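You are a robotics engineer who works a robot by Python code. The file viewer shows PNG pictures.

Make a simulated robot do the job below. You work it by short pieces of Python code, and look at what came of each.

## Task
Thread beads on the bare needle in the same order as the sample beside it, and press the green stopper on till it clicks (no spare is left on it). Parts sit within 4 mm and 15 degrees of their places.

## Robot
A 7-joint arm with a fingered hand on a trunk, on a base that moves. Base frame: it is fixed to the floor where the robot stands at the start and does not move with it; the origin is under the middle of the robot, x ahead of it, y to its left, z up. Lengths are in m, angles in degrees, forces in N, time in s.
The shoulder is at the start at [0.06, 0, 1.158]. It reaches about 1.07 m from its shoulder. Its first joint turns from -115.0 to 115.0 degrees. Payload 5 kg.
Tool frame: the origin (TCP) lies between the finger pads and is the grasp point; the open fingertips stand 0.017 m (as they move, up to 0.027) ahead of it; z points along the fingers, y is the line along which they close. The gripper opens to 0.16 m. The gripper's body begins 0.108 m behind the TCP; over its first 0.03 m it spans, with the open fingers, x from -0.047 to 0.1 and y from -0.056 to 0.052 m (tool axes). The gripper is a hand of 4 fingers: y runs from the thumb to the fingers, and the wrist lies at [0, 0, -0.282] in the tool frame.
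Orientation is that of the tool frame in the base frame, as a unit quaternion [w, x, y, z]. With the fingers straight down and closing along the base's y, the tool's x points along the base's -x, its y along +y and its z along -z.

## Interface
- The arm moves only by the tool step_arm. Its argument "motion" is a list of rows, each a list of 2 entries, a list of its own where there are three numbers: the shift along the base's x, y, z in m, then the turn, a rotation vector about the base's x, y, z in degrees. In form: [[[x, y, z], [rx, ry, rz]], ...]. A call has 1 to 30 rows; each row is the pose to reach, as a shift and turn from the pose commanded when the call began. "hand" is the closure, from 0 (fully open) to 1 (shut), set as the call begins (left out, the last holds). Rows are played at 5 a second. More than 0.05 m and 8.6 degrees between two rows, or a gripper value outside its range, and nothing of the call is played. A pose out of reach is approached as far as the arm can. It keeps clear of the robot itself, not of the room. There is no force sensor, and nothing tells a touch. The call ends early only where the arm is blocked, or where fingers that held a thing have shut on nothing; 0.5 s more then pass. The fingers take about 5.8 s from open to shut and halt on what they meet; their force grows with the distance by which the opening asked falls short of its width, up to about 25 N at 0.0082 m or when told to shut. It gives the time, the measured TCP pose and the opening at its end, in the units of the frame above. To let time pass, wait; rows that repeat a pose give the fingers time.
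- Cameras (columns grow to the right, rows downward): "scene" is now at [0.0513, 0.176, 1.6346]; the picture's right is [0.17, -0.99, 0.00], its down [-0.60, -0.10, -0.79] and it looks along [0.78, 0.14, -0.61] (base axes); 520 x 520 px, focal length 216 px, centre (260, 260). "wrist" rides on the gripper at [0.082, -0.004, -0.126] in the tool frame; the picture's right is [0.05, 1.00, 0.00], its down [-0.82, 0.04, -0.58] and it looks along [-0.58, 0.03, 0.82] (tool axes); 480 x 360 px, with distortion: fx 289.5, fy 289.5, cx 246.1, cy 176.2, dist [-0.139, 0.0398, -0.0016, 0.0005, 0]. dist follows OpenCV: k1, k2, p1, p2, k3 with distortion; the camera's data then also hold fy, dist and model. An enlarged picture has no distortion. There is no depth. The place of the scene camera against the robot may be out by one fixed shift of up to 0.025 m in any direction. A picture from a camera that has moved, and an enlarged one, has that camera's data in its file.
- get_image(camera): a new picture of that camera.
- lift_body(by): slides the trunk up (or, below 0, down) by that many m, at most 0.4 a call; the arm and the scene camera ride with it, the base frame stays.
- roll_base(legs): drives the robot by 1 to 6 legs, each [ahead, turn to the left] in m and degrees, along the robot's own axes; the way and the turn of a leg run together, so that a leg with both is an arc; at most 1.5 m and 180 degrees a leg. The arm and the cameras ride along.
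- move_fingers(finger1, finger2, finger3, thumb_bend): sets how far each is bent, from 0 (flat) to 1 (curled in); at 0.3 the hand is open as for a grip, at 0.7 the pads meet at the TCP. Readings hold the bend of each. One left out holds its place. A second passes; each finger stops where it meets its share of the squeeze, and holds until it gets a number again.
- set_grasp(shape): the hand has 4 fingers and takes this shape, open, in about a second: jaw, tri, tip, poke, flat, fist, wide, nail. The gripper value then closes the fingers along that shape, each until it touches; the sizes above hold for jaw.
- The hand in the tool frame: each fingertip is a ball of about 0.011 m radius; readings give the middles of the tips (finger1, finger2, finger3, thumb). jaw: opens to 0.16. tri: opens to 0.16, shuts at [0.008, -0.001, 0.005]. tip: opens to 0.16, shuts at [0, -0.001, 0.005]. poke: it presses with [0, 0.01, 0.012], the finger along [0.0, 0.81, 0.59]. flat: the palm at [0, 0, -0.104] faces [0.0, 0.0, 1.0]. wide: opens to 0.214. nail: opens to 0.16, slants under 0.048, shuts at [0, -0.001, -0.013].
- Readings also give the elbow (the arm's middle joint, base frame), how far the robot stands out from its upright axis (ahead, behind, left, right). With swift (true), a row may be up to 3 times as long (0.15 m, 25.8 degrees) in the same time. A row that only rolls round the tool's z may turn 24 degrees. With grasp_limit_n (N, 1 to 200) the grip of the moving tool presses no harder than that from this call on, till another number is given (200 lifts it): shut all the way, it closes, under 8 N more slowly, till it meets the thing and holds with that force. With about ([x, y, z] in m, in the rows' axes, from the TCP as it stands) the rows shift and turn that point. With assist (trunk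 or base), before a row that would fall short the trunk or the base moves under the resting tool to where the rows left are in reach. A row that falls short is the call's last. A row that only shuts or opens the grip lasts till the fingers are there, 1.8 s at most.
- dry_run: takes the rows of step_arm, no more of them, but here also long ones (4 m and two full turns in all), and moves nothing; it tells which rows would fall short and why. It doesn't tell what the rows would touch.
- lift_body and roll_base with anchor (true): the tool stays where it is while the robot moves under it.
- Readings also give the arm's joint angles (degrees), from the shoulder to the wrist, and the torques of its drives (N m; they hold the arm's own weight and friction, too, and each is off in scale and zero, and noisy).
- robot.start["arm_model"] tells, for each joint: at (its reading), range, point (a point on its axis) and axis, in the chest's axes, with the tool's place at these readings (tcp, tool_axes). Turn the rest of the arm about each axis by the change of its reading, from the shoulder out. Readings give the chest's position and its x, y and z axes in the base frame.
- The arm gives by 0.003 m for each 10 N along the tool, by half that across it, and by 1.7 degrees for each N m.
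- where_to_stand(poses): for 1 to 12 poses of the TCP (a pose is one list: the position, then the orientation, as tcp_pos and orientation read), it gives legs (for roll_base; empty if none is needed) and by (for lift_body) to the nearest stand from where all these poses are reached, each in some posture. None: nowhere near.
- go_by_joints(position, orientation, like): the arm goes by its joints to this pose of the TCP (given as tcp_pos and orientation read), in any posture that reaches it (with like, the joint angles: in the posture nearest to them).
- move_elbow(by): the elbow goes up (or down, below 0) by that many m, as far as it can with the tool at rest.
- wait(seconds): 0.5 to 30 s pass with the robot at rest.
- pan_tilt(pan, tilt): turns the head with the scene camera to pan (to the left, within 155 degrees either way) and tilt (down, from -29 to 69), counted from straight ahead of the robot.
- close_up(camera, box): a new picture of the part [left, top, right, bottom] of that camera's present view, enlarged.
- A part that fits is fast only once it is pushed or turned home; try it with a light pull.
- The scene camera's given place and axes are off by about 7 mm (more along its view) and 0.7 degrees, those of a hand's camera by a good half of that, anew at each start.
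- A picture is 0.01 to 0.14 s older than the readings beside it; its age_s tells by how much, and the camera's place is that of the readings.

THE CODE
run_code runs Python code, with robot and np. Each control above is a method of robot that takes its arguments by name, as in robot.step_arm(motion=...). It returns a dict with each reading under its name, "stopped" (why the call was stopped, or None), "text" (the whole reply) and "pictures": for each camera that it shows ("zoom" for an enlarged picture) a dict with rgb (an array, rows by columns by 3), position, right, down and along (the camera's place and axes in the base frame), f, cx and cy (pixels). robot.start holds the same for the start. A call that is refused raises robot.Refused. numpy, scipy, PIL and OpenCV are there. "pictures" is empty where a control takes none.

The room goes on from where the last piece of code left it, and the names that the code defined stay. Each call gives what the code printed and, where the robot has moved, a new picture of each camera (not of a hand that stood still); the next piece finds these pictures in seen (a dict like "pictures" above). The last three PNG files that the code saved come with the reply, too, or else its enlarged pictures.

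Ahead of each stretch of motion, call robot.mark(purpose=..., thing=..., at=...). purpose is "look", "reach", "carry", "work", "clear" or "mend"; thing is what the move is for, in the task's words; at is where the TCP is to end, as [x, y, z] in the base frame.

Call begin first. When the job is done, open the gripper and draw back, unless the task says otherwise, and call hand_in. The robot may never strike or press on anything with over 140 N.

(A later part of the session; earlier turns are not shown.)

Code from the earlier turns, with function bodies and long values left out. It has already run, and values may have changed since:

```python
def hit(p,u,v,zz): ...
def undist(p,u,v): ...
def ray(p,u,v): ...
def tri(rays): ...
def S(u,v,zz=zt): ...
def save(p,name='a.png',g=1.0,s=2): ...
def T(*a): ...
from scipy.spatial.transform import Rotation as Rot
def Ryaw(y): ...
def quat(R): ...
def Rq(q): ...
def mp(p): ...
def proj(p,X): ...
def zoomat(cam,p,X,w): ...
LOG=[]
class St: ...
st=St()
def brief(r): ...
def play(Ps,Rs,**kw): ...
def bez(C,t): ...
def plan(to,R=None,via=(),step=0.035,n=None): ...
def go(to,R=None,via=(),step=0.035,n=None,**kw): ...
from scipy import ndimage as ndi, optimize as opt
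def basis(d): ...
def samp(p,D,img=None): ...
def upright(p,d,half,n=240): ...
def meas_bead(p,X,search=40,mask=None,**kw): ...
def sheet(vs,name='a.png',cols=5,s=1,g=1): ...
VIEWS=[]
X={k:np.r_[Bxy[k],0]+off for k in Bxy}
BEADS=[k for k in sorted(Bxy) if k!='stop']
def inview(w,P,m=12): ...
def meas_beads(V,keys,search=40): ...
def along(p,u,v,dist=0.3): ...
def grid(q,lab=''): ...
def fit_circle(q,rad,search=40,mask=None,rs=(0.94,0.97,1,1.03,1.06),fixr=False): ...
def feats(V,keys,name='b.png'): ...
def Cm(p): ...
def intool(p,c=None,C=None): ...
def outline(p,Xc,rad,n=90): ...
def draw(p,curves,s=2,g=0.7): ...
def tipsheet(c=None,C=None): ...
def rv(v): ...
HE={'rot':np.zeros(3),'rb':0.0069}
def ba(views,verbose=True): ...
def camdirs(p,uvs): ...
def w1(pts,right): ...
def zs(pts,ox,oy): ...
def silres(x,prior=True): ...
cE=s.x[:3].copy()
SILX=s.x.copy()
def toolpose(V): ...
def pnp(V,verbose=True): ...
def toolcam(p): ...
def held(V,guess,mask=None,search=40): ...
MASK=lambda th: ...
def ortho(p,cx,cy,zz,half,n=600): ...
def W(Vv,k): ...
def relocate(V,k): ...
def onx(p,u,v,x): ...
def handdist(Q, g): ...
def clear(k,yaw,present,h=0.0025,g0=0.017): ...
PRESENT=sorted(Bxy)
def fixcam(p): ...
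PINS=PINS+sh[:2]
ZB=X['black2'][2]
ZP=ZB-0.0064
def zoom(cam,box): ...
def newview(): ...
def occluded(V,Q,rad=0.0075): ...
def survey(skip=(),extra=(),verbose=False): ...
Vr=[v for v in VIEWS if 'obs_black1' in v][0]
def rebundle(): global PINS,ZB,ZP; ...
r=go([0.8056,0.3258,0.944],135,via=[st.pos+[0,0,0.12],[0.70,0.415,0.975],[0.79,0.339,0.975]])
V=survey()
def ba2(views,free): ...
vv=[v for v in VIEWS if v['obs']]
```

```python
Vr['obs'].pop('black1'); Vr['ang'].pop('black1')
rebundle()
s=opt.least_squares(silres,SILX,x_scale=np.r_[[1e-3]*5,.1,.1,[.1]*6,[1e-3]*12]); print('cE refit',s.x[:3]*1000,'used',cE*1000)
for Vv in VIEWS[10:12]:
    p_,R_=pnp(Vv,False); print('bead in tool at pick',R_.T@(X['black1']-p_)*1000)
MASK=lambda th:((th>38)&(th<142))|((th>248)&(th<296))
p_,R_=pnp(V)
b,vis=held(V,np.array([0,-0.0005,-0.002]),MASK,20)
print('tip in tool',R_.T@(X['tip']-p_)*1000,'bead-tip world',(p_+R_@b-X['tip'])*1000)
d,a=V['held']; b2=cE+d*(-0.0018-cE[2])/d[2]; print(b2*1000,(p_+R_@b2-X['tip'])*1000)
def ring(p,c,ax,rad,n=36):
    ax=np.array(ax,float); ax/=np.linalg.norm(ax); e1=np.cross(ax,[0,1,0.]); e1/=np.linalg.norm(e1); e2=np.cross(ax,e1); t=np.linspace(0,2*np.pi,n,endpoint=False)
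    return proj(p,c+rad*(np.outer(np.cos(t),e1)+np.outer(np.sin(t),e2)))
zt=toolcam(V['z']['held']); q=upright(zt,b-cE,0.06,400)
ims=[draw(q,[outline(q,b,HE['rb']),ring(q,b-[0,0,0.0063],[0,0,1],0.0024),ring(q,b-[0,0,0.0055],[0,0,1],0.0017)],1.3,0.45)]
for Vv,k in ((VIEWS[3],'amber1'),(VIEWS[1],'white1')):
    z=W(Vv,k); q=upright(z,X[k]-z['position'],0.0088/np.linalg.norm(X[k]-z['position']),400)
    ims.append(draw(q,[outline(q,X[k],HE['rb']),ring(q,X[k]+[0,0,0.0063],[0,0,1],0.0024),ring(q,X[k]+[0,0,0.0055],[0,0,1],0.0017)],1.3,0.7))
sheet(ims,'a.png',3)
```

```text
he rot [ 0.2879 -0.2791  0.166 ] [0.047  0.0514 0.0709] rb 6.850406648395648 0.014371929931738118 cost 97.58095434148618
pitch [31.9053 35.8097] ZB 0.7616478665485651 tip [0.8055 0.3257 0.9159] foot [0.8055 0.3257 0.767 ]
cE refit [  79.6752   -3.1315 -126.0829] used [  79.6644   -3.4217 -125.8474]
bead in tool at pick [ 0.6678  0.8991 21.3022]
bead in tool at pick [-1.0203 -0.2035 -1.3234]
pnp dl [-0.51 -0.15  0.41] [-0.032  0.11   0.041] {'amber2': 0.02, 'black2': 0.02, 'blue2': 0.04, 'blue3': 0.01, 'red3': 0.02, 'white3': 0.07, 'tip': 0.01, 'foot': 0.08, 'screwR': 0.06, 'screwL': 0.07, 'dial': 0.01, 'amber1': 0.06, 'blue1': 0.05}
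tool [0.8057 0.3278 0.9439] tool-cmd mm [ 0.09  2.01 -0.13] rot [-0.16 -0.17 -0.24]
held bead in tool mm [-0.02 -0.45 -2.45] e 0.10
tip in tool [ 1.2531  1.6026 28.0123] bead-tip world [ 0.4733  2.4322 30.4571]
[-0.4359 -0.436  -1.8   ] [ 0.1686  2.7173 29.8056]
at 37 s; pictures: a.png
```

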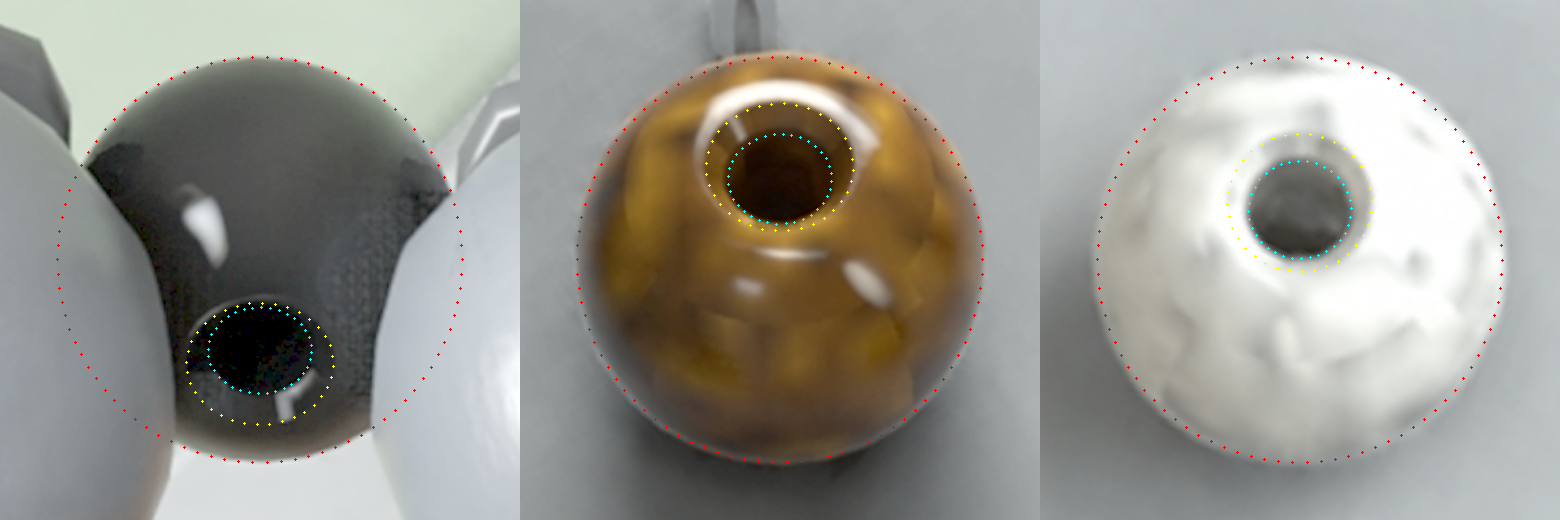

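```python
def meas_shaft(V,dz):
    w=V['w']; Q=X['tip']-[0,0,dz]; z=zoomat('wrist',w,Q,72); V['z']['shaft']=z; dist=np.linalg.norm(Q-w['position'])
    q=upright(z,Q-w['position'],0.006/dist,400); pr=((q['rgb'][175:225]/255.)**1.5).mean(0)
    g=np.linalg.norm(ndi.gaussian_filter1d(pr,1.5,axis=0,order=1),axis=1); cs=np.arange(60,340,0.1); best=(-1,)
    for hw in np.arange(38,43.1,0.25):
        sc=np.sqrt(np.interp(cs-hw-.5,np.arange(400),g)*np.interp(cs+hw-.5,np.arange(400),g))
        if sc.max()>best[0]: best=(sc.max(),cs[sc.argmax()],hw)
    V['shaft']=(Q,ray(q,best[1],200)[1]); vis=q['rgb'].copy()
    for s in (-1,1): vis[175:225:3,int(best[1]+s*best[2])]=(255,0,0)
    return vis
def meas_dial(V):
    w=V['w']; Q=X['dial']
    if not inview(w,Q,14) or occluded(V,Q,0.008): return
    z=V['z'].get('dial') or zoomat('wrist',w,Q,72); V['z']['dial']=z; q=upright(z,Q-w['position'],0.012/np.linalg.norm(Q-w['position']),400)
    im=q['rgb'].astype(float); m=ndi.gaussian_filter(im[...,0]-im[...,2],1); lab,n=ndi.label(ndi.binary_opening(m>(np.percentile(m[100:300,100:300],20)+m[60:340,60:340].max())/2,iterations=2)); best=None
    for i in range(1,n+1):
        v,u=np.nonzero(lab==i); 
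        if 2000<len(u)<7000 and max(np.ptp(u),np.ptp(v))<140: best=(u.mean()+.5,v.mean()+.5)
    if best: V['obs']['tri']=ray(q,*best)[1]
    else: print('no dial')
for Vv in (VIEWS[0],V): meas_dial(Vv)
X['tri']=tri([(Vv['c'],Vv['C']@Cm(Vv['w']).T@Vv['obs']['tri']) for Vv in (VIEWS[0],V)]); print(X['tri'],X['dial']); X['tri']=X['tri'][0]
def pnp(V,verbose=True):
    C0=Cm(V['w']); ks=[k for k in V['obs'] if k in X]; D=np.array([C0.T@V['obs'][k] for k in ks]).reshape(-1,3); P=np.array([X[k] for k in ks]).reshape(-1,3); Re=rv(HE['rot'])
    def f(dl,det=False):
        C=rv(dl[3:])@C0@Re; c=V['w']['position']+dl[:3]
        Q=(P-c)@C; n=np.linalg.norm(Q,axis=1); e=(Q/n[:,None]-D)*n[:,None]; es=0
        if 'shaft' in V:
            nn=np.cross(C@C0.T@V['shaft'][1],[0,0,1]); es=(V['shaft'][0]-c)@nn/np.linalg.norm(nn)
        if det:
            V['dl']=dl; V['c']=c; V['C']=C
            if verbose: print('pnp dl',np.round(dl[:3]*1000,2),np.round(np.degrees(dl[3:]),3),{k:round(float(a),2) for k,a in zip(ks,np.linalg.norm(e,axis=1)*1000)},'shaft %.2f'%(es*1000))
        return np.r_[dl[:3]/0.0007,dl[3:]/np.radians(0.06),e.ravel()/0.00007,es/0.00004,[(np.sin(V['ang'][k])*n[j]-HE['rb'])/0.0001 for j,k in enumerate(ks) if k in V['ang']]]
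    f(opt.least_squares(f,np.zeros(6),x_scale=1e-3,loss='soft_l1',f_scale=2).x,True)
    p,R=toolpose(V)
    if verbose: print('tool',p,'tool-cmd mm',np.round((p-V['cmd'])*1000,2),'rot',np.round(Rot.from_matrix(R@V['Rcmd'].T).as_rotvec(degrees=True),2))
    return p,R
meas_shaft(V,0.01); p_,R_=pnp(V); Vneedle=V
HB=b2.copy()
e=X['tip']+[0,0,0.0063+0.0035]-(p_+R_@HB)
r=go(st.pos+e,via=[st.pos+e*[1,1,0.3]],step=0.009)
def check_needle(dz=0.026):
    V=survey(); meas_dial(V); vis=meas_shaft(V,dz); p_,R_=pnp(V)
    e=p_+R_@HB-X['tip']; print('bead - tip mm',np.round(e*1000,2))
    V['z']['tips']=zoom('wrist',[190,110,310,200]); save(np.hstack([V['z']['tips']['rgb'][:356],vis[22:378]]),'a.png',0.7,1.5)
    return V,e
V,e=check_needle()
```

```text
(array([0.8988, 0.3908, 0.7532]), [np.float64(1.7470591828233346e-05), np.float64(1.7470591828416522e-05)]) [0.9032 0.3912 0.7526]
pnp dl [-0.52 -0.16  0.41] [-0.031  0.109  0.039] {'amber2': 0.02, 'black2': 0.02, 'blue2': 0.04, 'blue3': 0.01, 'red3': 0.02, 'white3': 0.07, 'tip': 0.02, 'foot': 0.08, 'screwR': 0.06, 'screwL': 0.07, 'dial': 0.01, 'amber1': 0.06, 'blue1': 0.06, 'tri': 0.01} shaft -0.00
tool [0.8057 0.3278 0.9439] tool-cmd mm [ 0.08  2.   -0.13] rot [-0.16 -0.17 -0.24]
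t 38.3 tcp [0.8048 0.3226 0.9251] cmd [0.8054 0.3231 0.924 ] rot err [-0.04 -0.11 -0.28] open 0.0061 f2 [ 0.0003  0.0132 -0.0121] th [-0.0009 -0.0172 -0.0141] stopped None
pnp dl [-0.46  0.33 -0.61] [-0.027  0.111  0.019] {'amber1': 0.08, 'amber2': 0.04, 'black2': 0.06, 'blue1': 0.04, 'blue2': 0.0, 'blue3': 0.02, 'red3': 0.02, 'tri': 0.03} shaft 0.01
tool [0.8043 0.3242 0.9232] tool-cmd mm [-1.09  1.1  -0.79] rot [-0.15 -0.23 -0.22]
bead - tip mm [-1.18 -0.9   9.14]
at 38 s; pictures: scene, wrist, a.png
```

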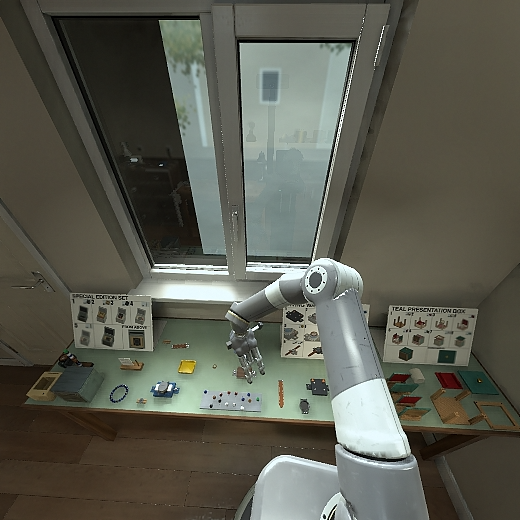

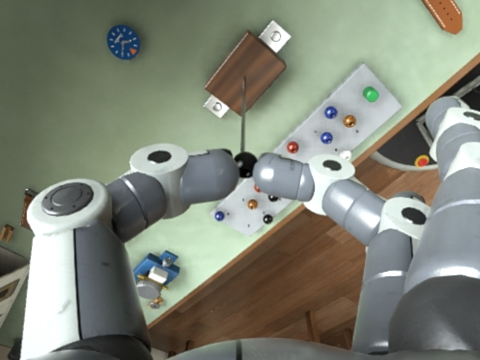

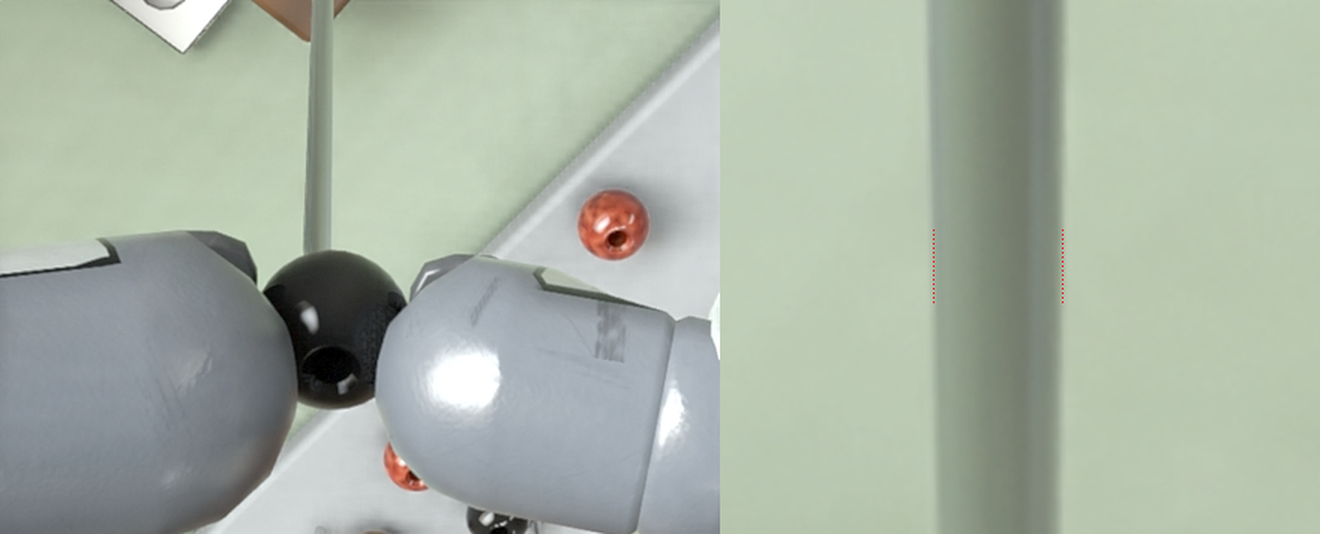

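```python
r=play([st.pos+[-e[0]*0.9,-e[1]*0.9,-0.001],st.pos+[-e[0]*0.9,-e[1]*0.9,-0.003]],[st.R]*2)
V,e=check_needle(0.028)
```

```text
t 39.0 tcp [0.8067 0.3241 0.9221] cmd [0.8065 0.3239 0.921 ] rot err [-0.04 -0.11 -0.28] open 0.0061 f2 [ 0.0003  0.0132 -0.0121] th [-0.0009 -0.0172 -0.0141] stopped None
pnp dl [0.05 0.05 0.01] [-0.155  0.096  0.024] {'amber1': 0.09, 'amber2': 0.04, 'black2': 0.06, 'blue1': 0.01, 'blue2': 0.03, 'blue3': 0.05, 'red3': 0.03, 'tri': 0.01} shaft 0.02
tool [0.8053 0.3256 0.9201] tool-cmd mm [-1.24  1.69 -0.93] rot [-0.16 -0.17 -0.23]
bead - tip mm [-0.27  0.5   6.  ]
at 39 s; pictures: scene, wrist, a.png
```

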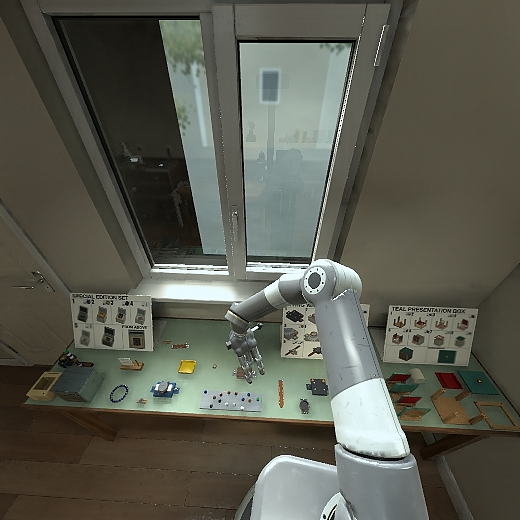

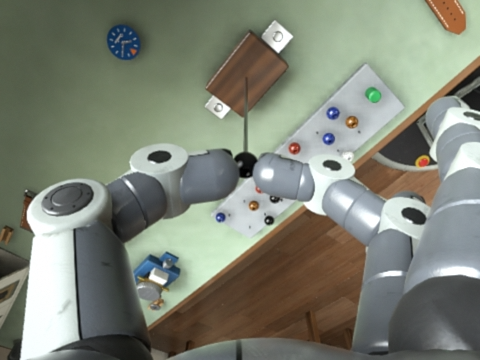

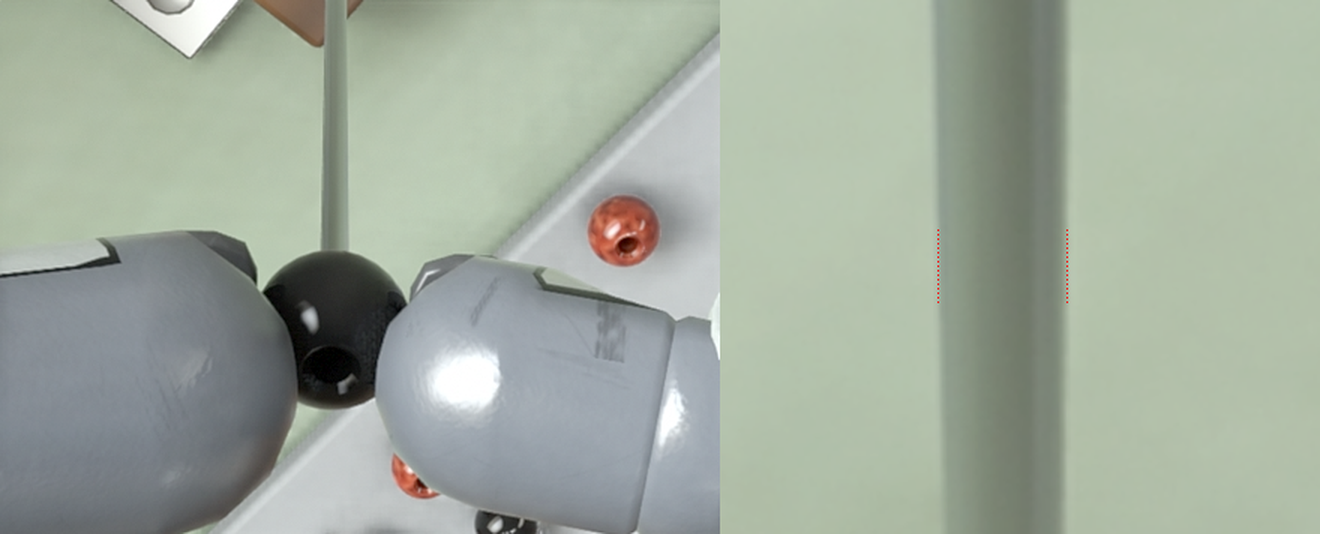

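```python
P0=st.pos+[0.0002,-0.0003,0]
r=play([P0-[0,0,a] for a in (0.002,0.005,0.009,0.013,0.016)],[st.R]*5); print(r['joint torques'],LOG[-2][2]['joint torques'])
V,e=check_needle(0.04)
b,vis=held(V,HB,MASK,20)
```

```text
t 40.3 tcp [0.8071 0.3251 0.9065] cmd [0.8067 0.3236 0.905 ] rot err [-0.04 -0.11 -0.28] open 0.0063 f2 [ 0.0003  0.0132 -0.0121] th [ 0.0004 -0.0163 -0.0138] stopped None
[-1.12, -25.94, 9.87, -4.65, 0.08, -0.11, 0.07] [-0.48, -25.81, 9.09, -4.89, -0.06, 0.04, 0.12]
pnp dl [-0.74  0.08 -0.53] [-0.044  0.024  0.095] {'amber1': 0.1, 'amber2': 0.03, 'black2': 0.07, 'blue1': 0.02, 'blue3': 0.04, 'tri': 0.02} shaft 0.01
tool [0.8059 0.3256 0.9041] tool-cmd mm [-0.77  2.01 -0.91] rot [-0.13 -0.16 -0.25]
bead - tip mm [ 0.41  0.52 -9.98]
held bead in tool mm [ 0.08 -0.15 -2.26] e 0.10
at 40 s; pictures: scene, wrist, a.png
```

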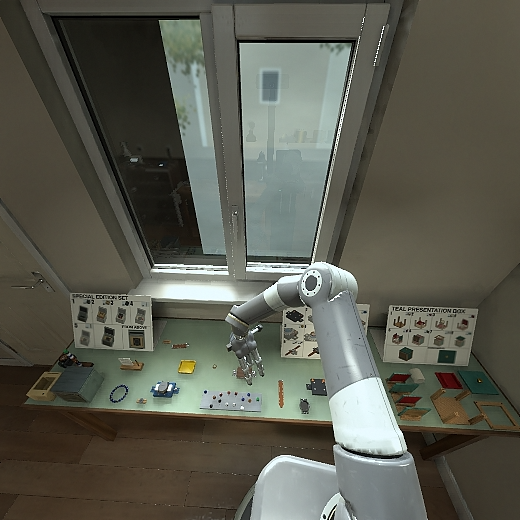

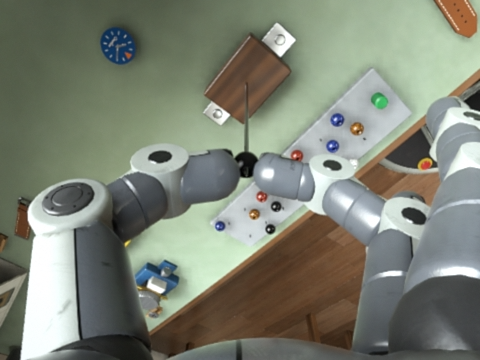

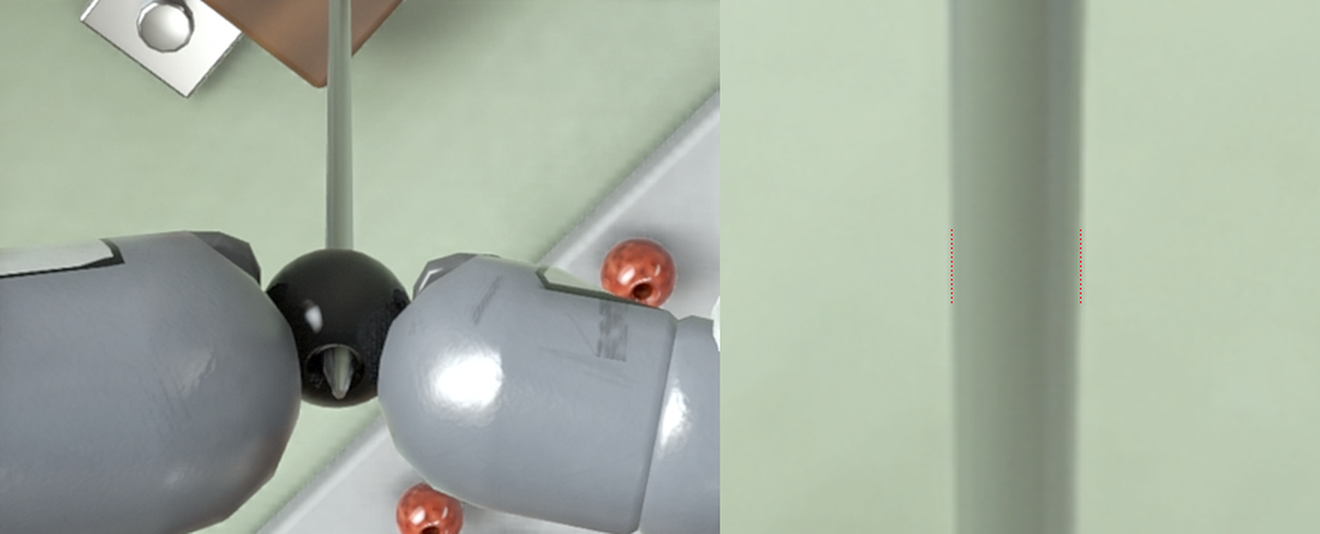

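```python
robot.mark(purpose='clear',thing='black bead',at=[0.806,0.324,0.95])
r=play([st.pos],[st.R],hand=0.9); print(r['bend'])
def handdist2(Q):
    # rest of the hand: middle and first links, idle fingers, palm, camera
    segs=[([0,-0.047,-0.02],[0,-0.07,-0.055],0.016),([0,-0.07,-0.055],[0,-0.04,-0.12],0.02),([0,0.047,-0.02],[0,0.072,-0.055],0.014),([0,0.072,-0.055],[0,0.04,-0.11],0.015),
      ([0.03,0.125,-0.0145],[0.03,0.045,-0.11],0.013),([-0.03,0.125,-0.0145],[-0.03,0.045,-0.11],0.013),([0.03,0.125,-0.0145],[0.03,0.10,0.0025],0.013),([-0.03,0.125,-0.0145],[-0.03,0.10,0.0025],0.013),
      ([0,0,-0.14],[0,0,-0.3],0.07),([0.04,0,-0.14],[0.088,-0.004,-0.135],0.022)]
    out=[]
    for a,b,r_ in segs:
        a=np.array(a);b=np.array(b); u=np.clip((Q-a)@(b-a)/((b-a)@(b-a)),0,1); out.append(np.linalg.norm(Q-a-u[:,None]*(b-a),axis=1)-r_)
    return np.min(out,0)
YS=np.arange(-60,166,2.5); NEED=np.array([X['foot']+[0,0,t] for t in np.linspace(0,0.15,31)])
def tables(h):
    CB={};CP={};CN={}
    for k in PRESENT:
        for y in YS:
            R=Ryaw(y); tcp=np.r_[X[k][:2],ZP+0.0035+h]; oth=[j for j in PRESENT if j!=k]
            O=(np.array([np.r_[X[j][:2],ZB] for j in oth])-tcp)@R; rr=np.array([0.0095 if j=='stop' else 0.007 for j in oth])
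            CB[k,y]=dict(zip(oth,1000*(np.minimum(np.min([handdist(O,g) for g in (0.006,0.011,0.016)],0),handdist2(O)-0.002)-rr)))
            Pn=(np.c_[PINS,np.full(len(PINS),ZP+0.0034)]-tcp)@R
            CP[k,y]=1000*min((handdist(Pn,g)-0.0012).min() for g in np.linspace(0.006,0.016,5))
            CN[k,y]=1000*(handdist2((NEED-tcp)@R).min()-0.007)
    return CB,CP,CN
CB,CP,CN=tables(0.0015)
from functools import lru_cache
SEQ=['white','blue','black','red','amber','red','white','blue','white','black','stop']
def solve(SEQ,ylo,yhi):
    def best(k,pres):
        return max((min(min([CB[k,y][j] for j in pres if j!=k]+[9]),CP[k,y]+0.5,CN[k,y]-12),y) for y in YS if ylo<=y<=yhi)
    @lru_cache(None)
    def dp(i,pres):
        if i==len(SEQ): return (0,())
        o=[]
        for k in pres:
            if k.startswith(SEQ[i]):
                c,y=best(k,pres); c2,pl=dp(i+1,tuple(j for j in pres if j!=k)); o.append((np.exp(-c)+c2,((k,float(y),round(float(min([CB[k,y][j] for j in pres if j!=k]+[9])),1),round(float(CP[k,y]),1),round(float(CN[k,y]))),)+pl))
        return min(o)
    return dp(0,tuple(PRESENT))
print(solve(SEQ,-60,165)); print(solve(SEQ,20,165)); print(solve(SEQ,100,165))
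```

```text
t 41.6 tcp [0.8068 0.3251 0.9068] cmd [0.8067 0.3236 0.905 ] rot err [-0.04 -0.11 -0.28] open 0.0154 f2 [ 0.0003  0.019  -0.0123] th [-0.0002 -0.0216 -0.0134] stopped None
[0.03, 0.71, 0.04, 0.57]
(np.float64(1.318388419787208), (('white1', -60.0, 1.2, 5.1, 59), ('blue1', 50.0, 9.0, 6.3, 95), ('black2', -5.0, 8.9, 5.2, 117), ('red1', -17.5, 5.5, 5.1, 61), ('amber1', 52.5, 9.0, 2.6, 69), ('red2', -30.0, 1.1, 0.9, 32), ('white2', 130.0, 5.9, 5.1, 64), ('blue3', 20.0, 0.6, 2.1, 22), ('white3', -5.0, 7.1, 2.4, 72), ('black3', 12.5, 9.0, 6.6, 80), ('stop', 157.5, 5.9, 4.8, 49)))
(np.float64(2.46751334835526), (('white1', 40.0, 1.2, 5.1, 73), ('blue2', 77.5, 0.1, -1.1, 30), ('black2', 162.5, 3.3, 2.8, 85), ('red3', 142.5, 4.6, 1.4, 14), ('amber2', 165.0, 2.5, 4.4, 46), ('red1', 162.5, 5.3, 5.1, 34), ('white2', 87.5, 9.0, 5.1, 44), ('blue3', 50.0, 8.2, 4.1, 22), ('white3', 30.0, 6.9, 2.4, 72), ('black3', 22.5, 4.0, 5.1, 80), ('stop', 162.5, 9.0, 5.6, 54)))
(np.float64(8.605578492496054), (('white2', 150.0, 0.3, 5.1, 40), ('blue1', 100.0, 9.0, -0.6, 86), ('black3', 135.0, -1.1, -1.1, 45), ('red3', 132.5, 0.9, 0.1, 20), ('amber2', 152.5, -0.8, 3.1, 47), ('red1', 100.0, 9.0, 5.1, 61), ('white3', 165.0, 6.1, -0.1, 46), ('blue2', 165.0, 4.6, 1.0, 19), ('white1', 145.0, 6.8, 5.1, 41), ('black2', 165.0, 9.0, 2.9, 87), ('stop', 135.0, 3.0, 1.3, 35)))
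at 42 s; pictures: scene, wrist
```

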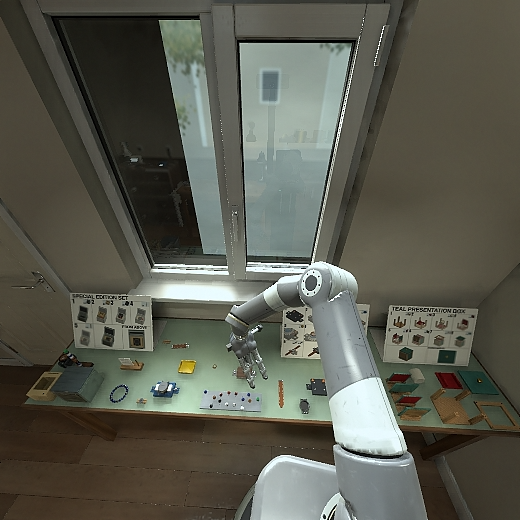

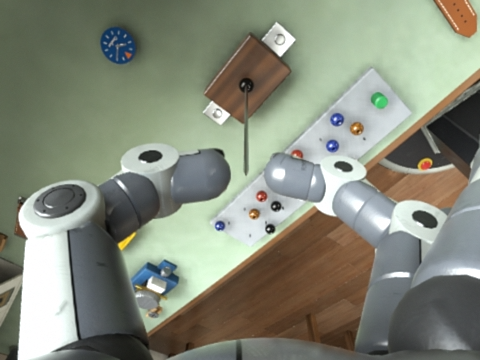

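```python
Vv=VIEWS[10]; E1,E2=[hit(W(Vv,None),u,v,ZP-0.007) for u,v in [(378,95),(135,286)]]; tn=np.array([E2[1]-E1[1],E1[0]-E2[0],0]); tn/=np.linalg.norm(tn); print(E1,E2,tn,(X['white1']-E1)@tn)
def Ryt(y,t): return Ryaw(y)@Rot.from_euler('x',t,degrees=True).as_matrix()   # t>0: thumb side up
print(Ryt(0,8)@[0,-1,0])
GB=np.array([0,-0.0003,-0.0016]); TS=(0,5,-5,9,-8); YS=np.arange(-60,166,2.5)
def tables():
    CB={};CP={};CN={}
    for k in PRESENT:
        for y in YS:
          for t in TS:
            R=Ryt(y,t); tcp=np.r_[X[k][:2],ZB]-R@GB; oth=[j for j in PRESENT if j!=k]
            O=(np.array([np.r_[X[j][:2],ZB] for j in oth])-tcp)@R; rr=np.array([0.0095 if j=='stop' else 0.007 for j in oth])
            CB[k,y,t]=dict(zip(oth,1000*(np.minimum(np.min([handdist(O,g) for g in (0.007,0.012,0.0165)],0),handdist2(O)-0.002)-rr)))
            Pn=(np.c_[PINS,np.full(len(PINS),ZP+0.0034)]-tcp)@R
            CP[k,y,t]=1000*min((handdist(Pn,g)-0.0012).min() for g in np.linspace(0.007,0.0165,5))
            cn=1000*(handdist2((NEED-tcp)@R).min()-0.007)-10
            for x_ in (-.03,.03):
                for y_,z_,m in ((0.125,-0.0145,0),(0.112,-0.006,0)):
                    Q=tcp+R@[x_,y_,z_]; dn=(Q-E1)@tn; top=ZP if 0.02<dn<0.11 and 0.2<Q[1]<0.505 else ZP-0.007
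                    cn=min(cn,1000*(np.hypot(max(-dn,0),max(Q[2]-top,0))-0.0125))
            CN[k,y,t]=cn
    return CB,CP,CN
CB,CP,CN=tables()
def solve(SEQ,ylo,yhi,y0=100,wy=0.0005):
    @lru_cache(None)
    def best(k,pres):
        o=[]
        for y in YS:
            if not ylo<=y<=yhi: continue
            for t in TS:
                cb=min([CB[k,y,t][j] for j in pres if j!=k]+[9])
                o.append((np.exp(-cb)+0.5*np.exp(-CP[k,y,t])+np.exp(-CN[k,y,t]/2)+0.008*abs(t)+wy*abs(y-y0),(k,float(y),t,round(float(cb),1),round(float(CP[k,y,t]),1),round(float(CN[k,y,t])))))
        return min(o)
    @lru_cache(None)
    def dp(i,pres):
        if i==len(SEQ): return (0,())
        o=[]
        for k in pres:
            if k.startswith(SEQ[i]):
                c,y=best(k,pres); c2,pl=dp(i+1,tuple(j for j in pres if j!=k)); o.append((c+c2,(y,)+pl))
        return min(o)
    c,pl=dp(0,tuple(PRESENT)); print(round(c,2),pl); return pl
solve(SEQ,-60,165); solve(SEQ,20,165); solve(SEQ,100,165,135); solve(SEQ,0,90,45)
```

```text
[0.6111 0.3918 0.7482] [0.5733 0.6548 0.7482] [0.9898 0.1425 0.    ] 0.046204948815704985
[ 0.     -0.9903  0.1392]
1.61 (('white1', 117.5, 9, 4.5, 5.4, 37), ('blue1', 65.0, -5, 9.0, 4.9, 15), ('black3', 20.0, -5, 3.3, 3.6, 15), ('red1', 100.0, 0, 9.0, 5.4, 21), ('amber2', 62.5, -8, 1.4, 2.3, 22), ('red3', 135.0, -5, 3.3, 1.5, 3), ('white2', 100.0, 0, 8.3, 4.3, 38), ('blue2', -17.5, -5, 4.4, 1.9, 8), ('white3', 50.0, 0, 5.8, 2.1, 13), ('black2', -7.5, -5, 9.0, 5.6, 15), ('stop', 5.0, -8, 5.7, 3.6, 14))
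1.73 (('white1', 117.5, 9, 4.5, 5.4, 37), ('blue1', 65.0, -5, 9.0, 4.9, 15), ('black3', 20.0, -5, 3.3, 3.6, 15), ('red1', 100.0, 0, 9.0, 5.4, 21), ('amber2', 62.5, -8, 1.4, 2.3, 22), ('red3', 135.0, -5, 3.3, 1.5, 3), ('white3', 50.0, 0, 5.8, 2.1, 13), ('blue3', 80.0, 0, 2.5, 0.8, 8), ('white2', 100.0, 0, 8.3, 4.3, 38), ('black2', 162.5, 0, 9.0, 2.7, 5), ('stop', 147.5, -5, 9.0, 4.1, 15))
5.34 (('white2', 120.0, 9, 4.5, 5.4, 34), ('blue1', 100.0, -8, 9.0, -0.5, 25), ('black2', 160.0, 0, 8.6, 2.5, 5), ('red1', 135.0, -8, 0.7, 4.9, 9), ('amber1', 100.0, -8, 9.0, -0.9, 39), ('red3', 135.0, -5, 3.3, 1.5, 3), ('white1', 127.5, 0, 4.4, 5.3, 29), ('blue2', 150.0, -8, 2.5, -0.7, 13), ('white3', 165.0, -5, 9.0, 0.1, 15), ('black3', 162.5, -5, 9.0, 2.5, 8), ('stop', 132.5, -5, 3.6, 1.8, 15))
2.02 (('white1', 70.0, 9, 4.8, 5.4, 25), ('blue1', 45.0, -5, 9.0, 5.4, 15), ('black3', 20.0, -5, 3.3, 3.6, 15), ('red1', 85.0, 0, 7.0, 5.3, 14), ('amber1', 5.0, -5, 6.1, 3.8, 15), ('red2', 40.0, -5, 1.3, 0.1, 8), ('white2', 67.5, 9, 4.6, 5.4, 22), ('blue3', 20.0, -8, 1.3, 2.0, 14), ('white3', 2.5, -5, 9.0, 4.0, 8), ('black2', 0.0, -5, 9.0, 3.8, 15), ('stop', 0.0, -8, 2.2, 4.4, 14))
at 42 s; pictures: none, as the robot has not moved
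```

```python
def path(pts,R1,step=0.035,rot=(0.1,0.85),n=None,slow=2.0):
    # straight start, smooth curve, straight end
    a,b,c,d=[np.array(p,float) for p in (st.pos,pts[0],pts[-2],pts[-1])]
    C=[b]+[np.array(p,float) for p in pts[1:-2]]+[c]
    Q=np.array([a]+[bez(C,t) for t in np.linspace(0,1,200)]+[d]); s=np.r_[0,np.cumsum(np.linalg.norm(np.diff(Q,axis=0),axis=1))]; L=s[-1]
    w=Rot.from_matrix(R1@st.R.T).as_rotvec()
    n=n or int(np.ceil(1.6*L/step))
    while True:
        u=np.arange(1,n+1)/n; u=(1-np.cos(np.pi*u))/2
        f=np.clip((u*L-s[1]*0.8)/(s[-2]-s[1]*0.8),0,1); f=0.6*f+0.4*f*f*(3-2*f)
        if np.degrees(np.linalg.norm(w))*np.diff(np.r_[0,f]).max()<8.3: break
        n+=1
    Ps=[np.array([np.interp(t*L,s,Q[:,i]) for i in range(3)]) for t in u]; Ps[-1]=d
    return Ps,[rv(w*t)@st.R for t in f]
def needle_clear(Ps,Rs,skip=0):
    o=[]
    for p,R in list(zip(Ps,Rs))[skip:]:
        Q=(NEED-p)@R; o.append(1000*min(handdist(Q,0.016).min(),handdist2(Q).min()))
    return np.round(o)
OFFP=np.array([-0.0003,0.0010,-0.0010]); OFFN=np.array([-0.0008,0.0017,-0.0008])
def name(k): return 'green stopper' if k=='stop' else k[:-1]+' bead'
def to_bead(k,y,t,hover=0.021):
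    R=Ryt(y,t); tgt=X[k]-R@GB; H=tgt+[0,0,hover]-OFFP; up=np.r_[st.pos[:2],X['tip'][2]+0.011]
    Ps,Rs=path([up,up+[0,0,0.03],np.r_[H[:2]*0.7+up[:2]*0.3,0.97],np.r_[H[:2],0.89],H+[0,0,0.022],H],R,step=0.04)
    nc=needle_clear(Ps,Rs); print('needle clearance',nc); assert nc.min()>3
    robot.mark(purpose='reach',thing=name(k),at=[float(a) for a in tgt])
    play(Ps,Rs,hand=0.9)
    V=survey(extra=[k]); p_,R_=pnp(V); print('bead in tool',R_.T@(X[k]-p_)*1000)
    return V
def lower(k,V):
    p_,R_=toolpose(V); e=X[k]-R_@GB-p_
    go(st.pos+e,via=[st.pos+e*[1,1,0.25]],step=0.009)
    V=survey(skip=[k]); p_,R_=pnp(V); b=R_.T@(X[k]-p_); print('bead in tool',b*1000,st.r['joint torques'])
    V['z']['tips']=zoom('wrist',[190,120,310,210]); save(V['z']['tips'],'a.png',0.7,1.5)
    return V,b
V=to_bead('white1',117.5,9)
```

```text
needle clearance [ 8. 12. 22. 39. 57. 74. 86. 91. 94. 94. 94. 94.]
t 44.5 tcp [0.6615 0.3695 0.7822] cmd [0.6614 0.3676 0.782 ] rot err [-0.04  0.15 -0.35] open 0.0158 f2 [ 0.0003  0.019  -0.0123] th [-0.0002 -0.0216 -0.0134] stopped None
pnp dl [0.03 0.69 0.77] [ 0.013 -0.022  0.099] {'black2': 0.02, 'red2': 0.01, 'red3': 0.12, 'white1': 0.05, 'white2': 0.06, 'white3': 0.01} shaft 0.00
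tool [0.6611 0.3702 0.7819] tool-cmd mm [-0.29  2.65 -0.15] rot [-0.04  0.03  0.03]
bead in tool [ 1.4523  3.8625 19.8641]
at 45 s; pictures: scene, wrist, 263_zoom.png, 264_zoom.png, 265_zoom.png
```

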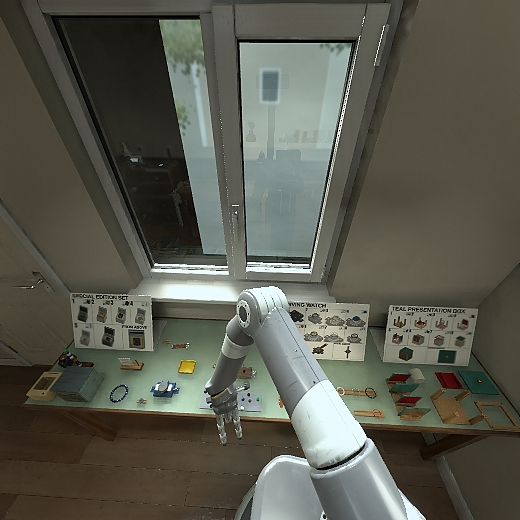

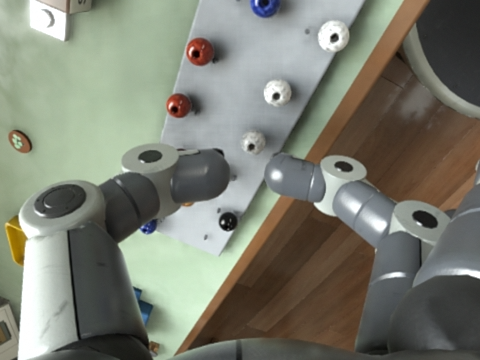

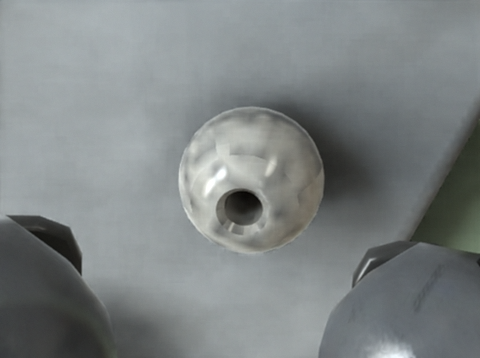

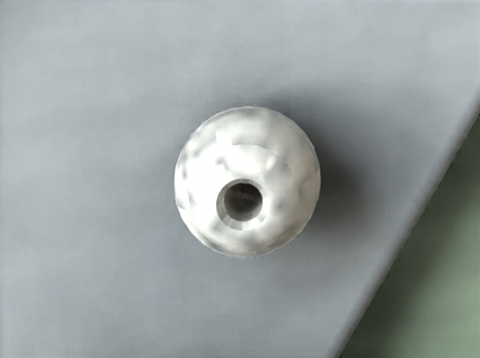

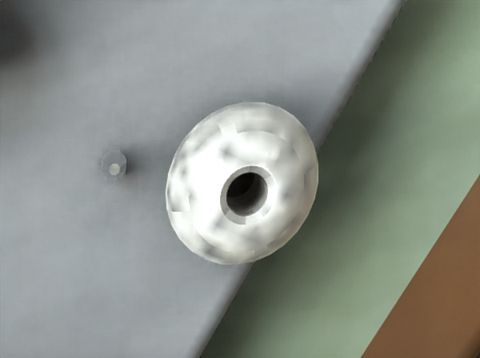

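```python
ANT=np.array([-0.0003,-0.0006,-0.0003])
def lower(k,V):
    p_,R_=toolpose(V); e=X[k]-R_@GB-p_-ANT
    go(st.pos+e,via=[st.pos+e*[1,1,0.25]],step=0.009)
    V=survey(skip=[k]); p_,R_=pnp(V); b=R_.T@(X[k]-p_); print('bead in tool',b*1000,st.r['joint torques'],LOG[-2][2]['joint torques'])
    V['z']['tips']=zoom('wrist',[190,120,310,210]); save(V['z']['tips'],'a.png',0.7,1.5)
    return V,b
V,b=lower('white1',V)
```

```text
t 45.6 tcp [0.664  0.3669 0.7627] cmd [0.6617 0.3665 0.7605] rot err [-0.03  0.14 -0.41] open 0.0158 f2 [ 0.0003  0.019  -0.0123] th [-0.0002 -0.0216 -0.0134] stopped None
pnp dl [ 1.42 -1.51  0.46] [ 0.003 -0.009 -0.027] {'black2': 0.02, 'red2': 0.02, 'red3': 0.02, 'white2': 0.03, 'white3': 0.01} shaft 0.00
tool [0.6634 0.3678 0.7619] tool-cmd mm [1.71 1.28 1.42] rot [-0.09  0.03 -0.18]
bead in tool [-1.7409  1.659  -0.018 ] [0.11, -24.19, 6.27, -1.79, -0.14, 0.13, 0.13] [-0.01, -24.5, 6.31, -1.88, 0.05, 0.1, 0.02]
at 46 s; pictures: scene, wrist, a.png
```

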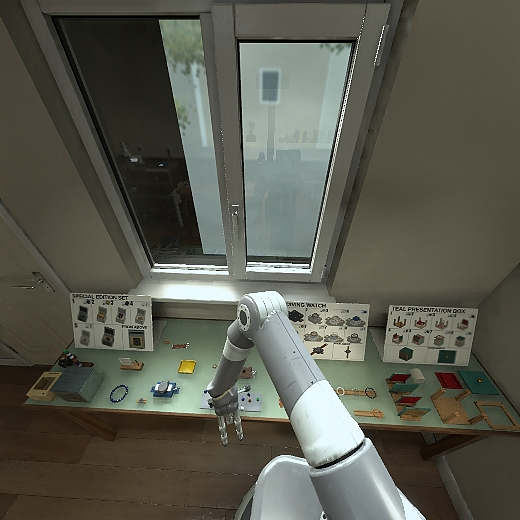

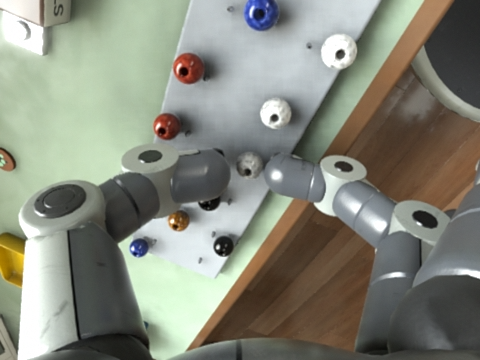

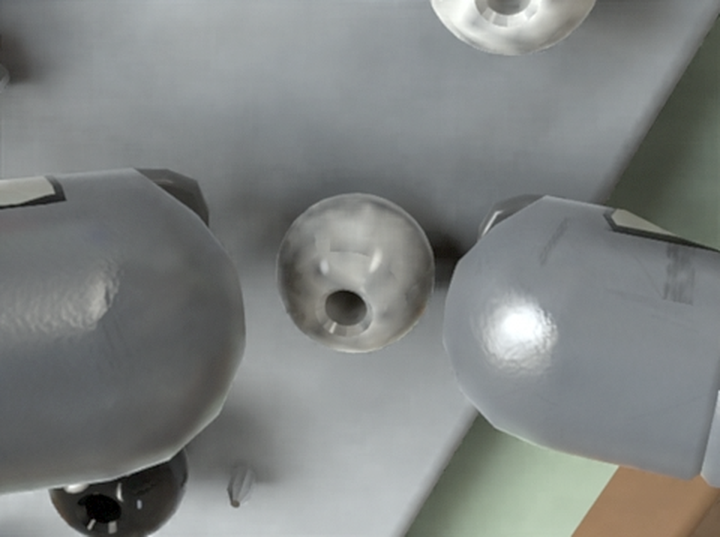

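```python
def nudge(k,V):
    p_,R_=toolpose(V); e=X[k]-R_@GB-p_
    play([st.pos+e],[st.R])
    V=survey(skip=[k]); p_,R_=pnp(V); b=R_.T@(X[k]-p_); print('bead in tool',b*1000,st.r['joint torques'])
    V['z']['tips']=zoom('wrist',[190,120,310,210]); save(V['z']['tips'],'a.png',0.7,1.5)
    return V,b
def good(b): e=(b-GB)*1000; return abs(e[0])<1.0 and abs(e[1])<1.2 and -1.0<e[2]<0.8
def pinch(k,V):
    global HB
    play([st.pos],[st.R],hand=1.0,grasp_limit_n=5); print(st.r['joint torques'])
    V2=survey(skip=[k]); p_,R_=pnp(V2); HB=R_.T@(X[k]-p_); print('bead in tool (as it stood)',HB*1000)
    V2['z']['tips']=zoom('wrist',[190,120,310,210]); save(np.hstack([V['z']['tips']['rgb'],V2['z']['tips']['rgb']]),'a.png',0.7,1.5)
    return V2
V,b=nudge('white1',V)
if good(b): V=pinch('white1',V)
```

```text
t 46.2 tcp [0.6616 0.3679 0.7606] cmd [0.6594 0.3673 0.7586] rot err [-0.03  0.14 -0.41] open 0.0158 f2 [ 0.0003  0.019  -0.0123] th [-0.0002 -0.0216 -0.0134] stopped None
pnp dl [-0.04  0.75 -0.09] [ 0.016  0.001 -0.012] {'black2': 0.01, 'red2': 0.01, 'red3': 0.02, 'white2': 0.04, 'white3': 0.02} shaft 0.00
tool [0.6605 0.3692 0.76  ] tool-cmd mm [1.13 1.94 1.41] rot [-0.1  -0.   -0.19]
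bead in tool [ 0.8514 -0.5056 -1.5784] [0.17, -24.16, 6.22, -1.86, -0.12, 0.13, 0.11]
t 47.5 tcp [0.6618 0.3678 0.7609] cmd [0.6594 0.3673 0.7586] rot err [-0.03  0.14 -0.41] open 0.0052 f2 [ 0.0002  0.0118 -0.0117] th [-0.0004 -0.0162 -0.014 ] stopped None
[-0.78, -23.99, 6.01, -1.65, 0.09, 0.03, -0.02]
pnp dl [ 0.03  0.69 -0.09] [ 0.023  0.005 -0.015] {'black2': 0.02, 'red2': 0.02, 'red3': 0.02, 'white2': 0.04, 'white3': 0.02} shaft 0.00
tool [0.6607 0.3691 0.7603] tool-cmd mm [1.31 1.87 1.75] rot [-0.06 -0.   -0.19]
bead in tool (as it stood) [ 0.705  -0.3299 -1.2576]
at 48 s; pictures: scene, wrist, a.png
```

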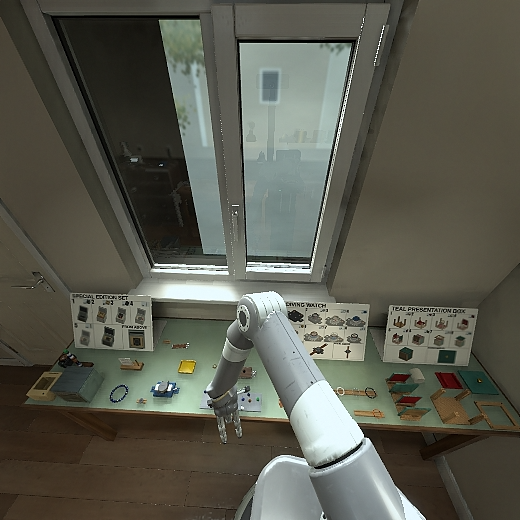

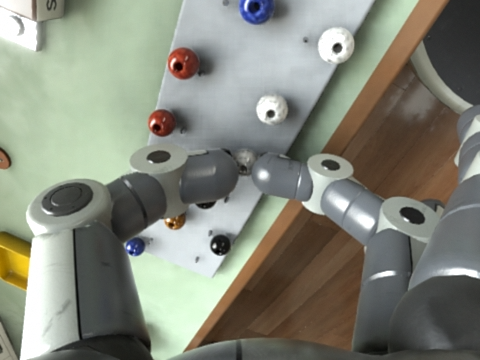

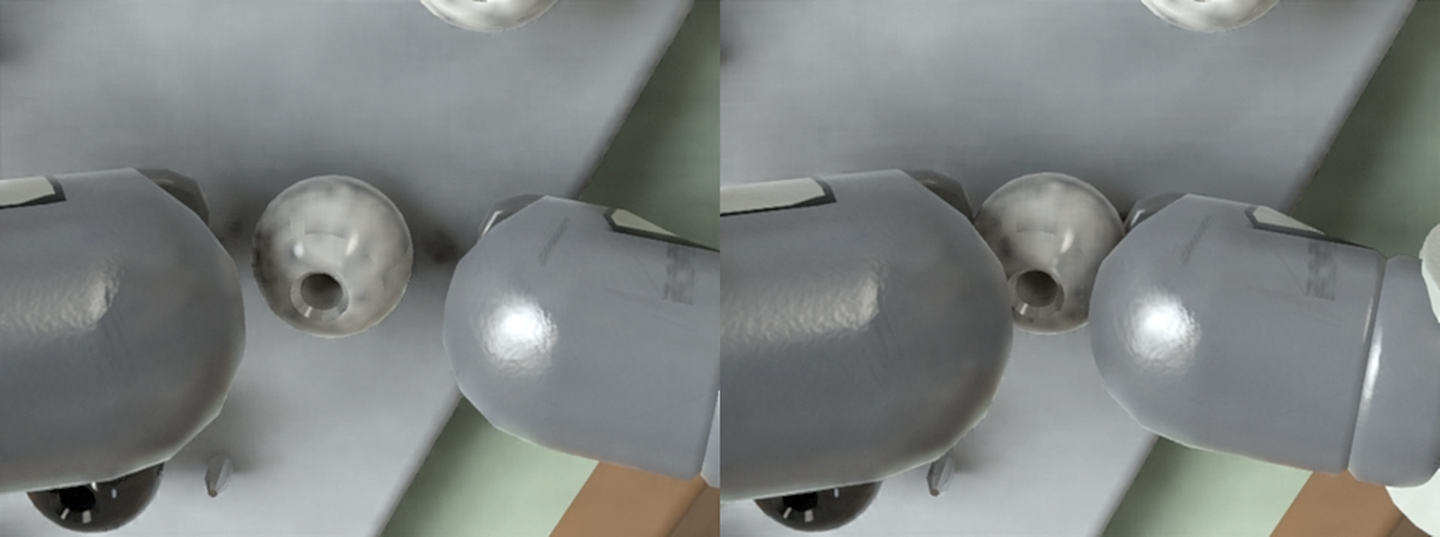

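```python
def meas_held(V):
    global HB
    R_=toolpose(V)[1]; b,vis=held(V,HB,MASK,22); d,a=V['held']; b2=cE+d*(HB[2]-cE[2])/d[2]
    print(' by pick height',np.round(b2*1000,2))
    HB=b2 if abs(b[2]-b2[2])>2.5e-3 else 0.75*b2+0.25*b
    zt=toolcam(V['z']['held']); q=upright(zt,b2-cE,0.085,356); up=R_.T@[0,0,1.]
    return draw(q,[outline(q,b,HE['rb'],40),ring(q,b+up*0.0064,up,0.0026,16)],1,0.55)
def check_needle(dz=0.026,bead=False):
    V=survey(); meas_dial(V); vis=meas_shaft(V,dz)[22:378] if dz else np.zeros((356,10,3),np.uint8); p_,R_=pnp(V); ims=[]
    if bead: ims=[meas_held(V)]
    e=p_+R_@HB-X['tip']; print('bead - tip mm',np.round(e*1000,2))
    V['z']['tips']=zoom('wrist',[190,110,310,200]); save(np.hstack([np.clip((V['z']['tips']['rgb'][:356]/255.)**.7*255,0,255),vis]+ims),'a.png',1,1.25)
    return V,e
def carry(k,y,t,dz=0.022):
    R=Ryt(y,t); H=X['tip']+[0,0,0.0063+0.006]-R@HB-OFFN; P0=st.pos.copy(); up=P0+[0,0,0.03]
    Ps,Rs=path([up,up+[0,0,0.1],np.r_[0.6*P0[:2]+0.4*H[:2],0.97],np.r_[H[:2],0.965],H+[0,0,0.01],H],R,step=0.035)
    Ps=[P0+[0,0,0.0015]]+Ps; Rs=[st.R]+Rs
    nc=needle_clear(Ps,Rs); print('needle clearance',nc,[round(1000*(p[2]-P0[2]),1) for p in Ps[:4]]); assert nc.min()>3
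    robot.mark(purpose='carry',thing=name(k),at=[float(a) for a in X['tip']-[0,0,0.01]])
    play(Ps,Rs); PRESENT.remove(k)
    return check_needle(dz,True)
V,e=carry('white1',100,9)
```

```text
needle clearance [96. 96. 96. 95. 93. 86. 76. 68. 53. 46. 41. 33. 24. 15. 13.] [np.float64(1.5), np.float64(3.8), np.float64(15.0), np.float64(33.0)]
t 50.9 tcp [0.806  0.3264 0.9284] cmd [0.8061 0.3247 0.9277] rot err [ 0.06 -0.12 -0.23] open 0.0051 f2 [ 0.0003  0.0121 -0.0111] th [-0.0004 -0.0162 -0.014 ] stopped None
pnp dl [-0.17 -0.07 -0.21] [-0.026  0.092  0.044] {'amber2': 0.05, 'blue2': 0.02, 'blue3': 0.02, 'red2': 0.08, 'red3': 0.07, 'white2': 0.12, 'tri': 0.03} shaft 0.01
tool [0.8059 0.3261 0.9274] tool-cmd mm [-0.12  1.42 -0.22] rot [ 0.09 -0.16 -0.2 ]
held bead in tool mm [-0.41 -0.58  0.89] e 0.51
 by pick height [ 0.95 -0.62 -1.26]
bead - tip mm [ 1.02 -0.13 12.39]
at 51 s; pictures: scene, wrist, a.png
```

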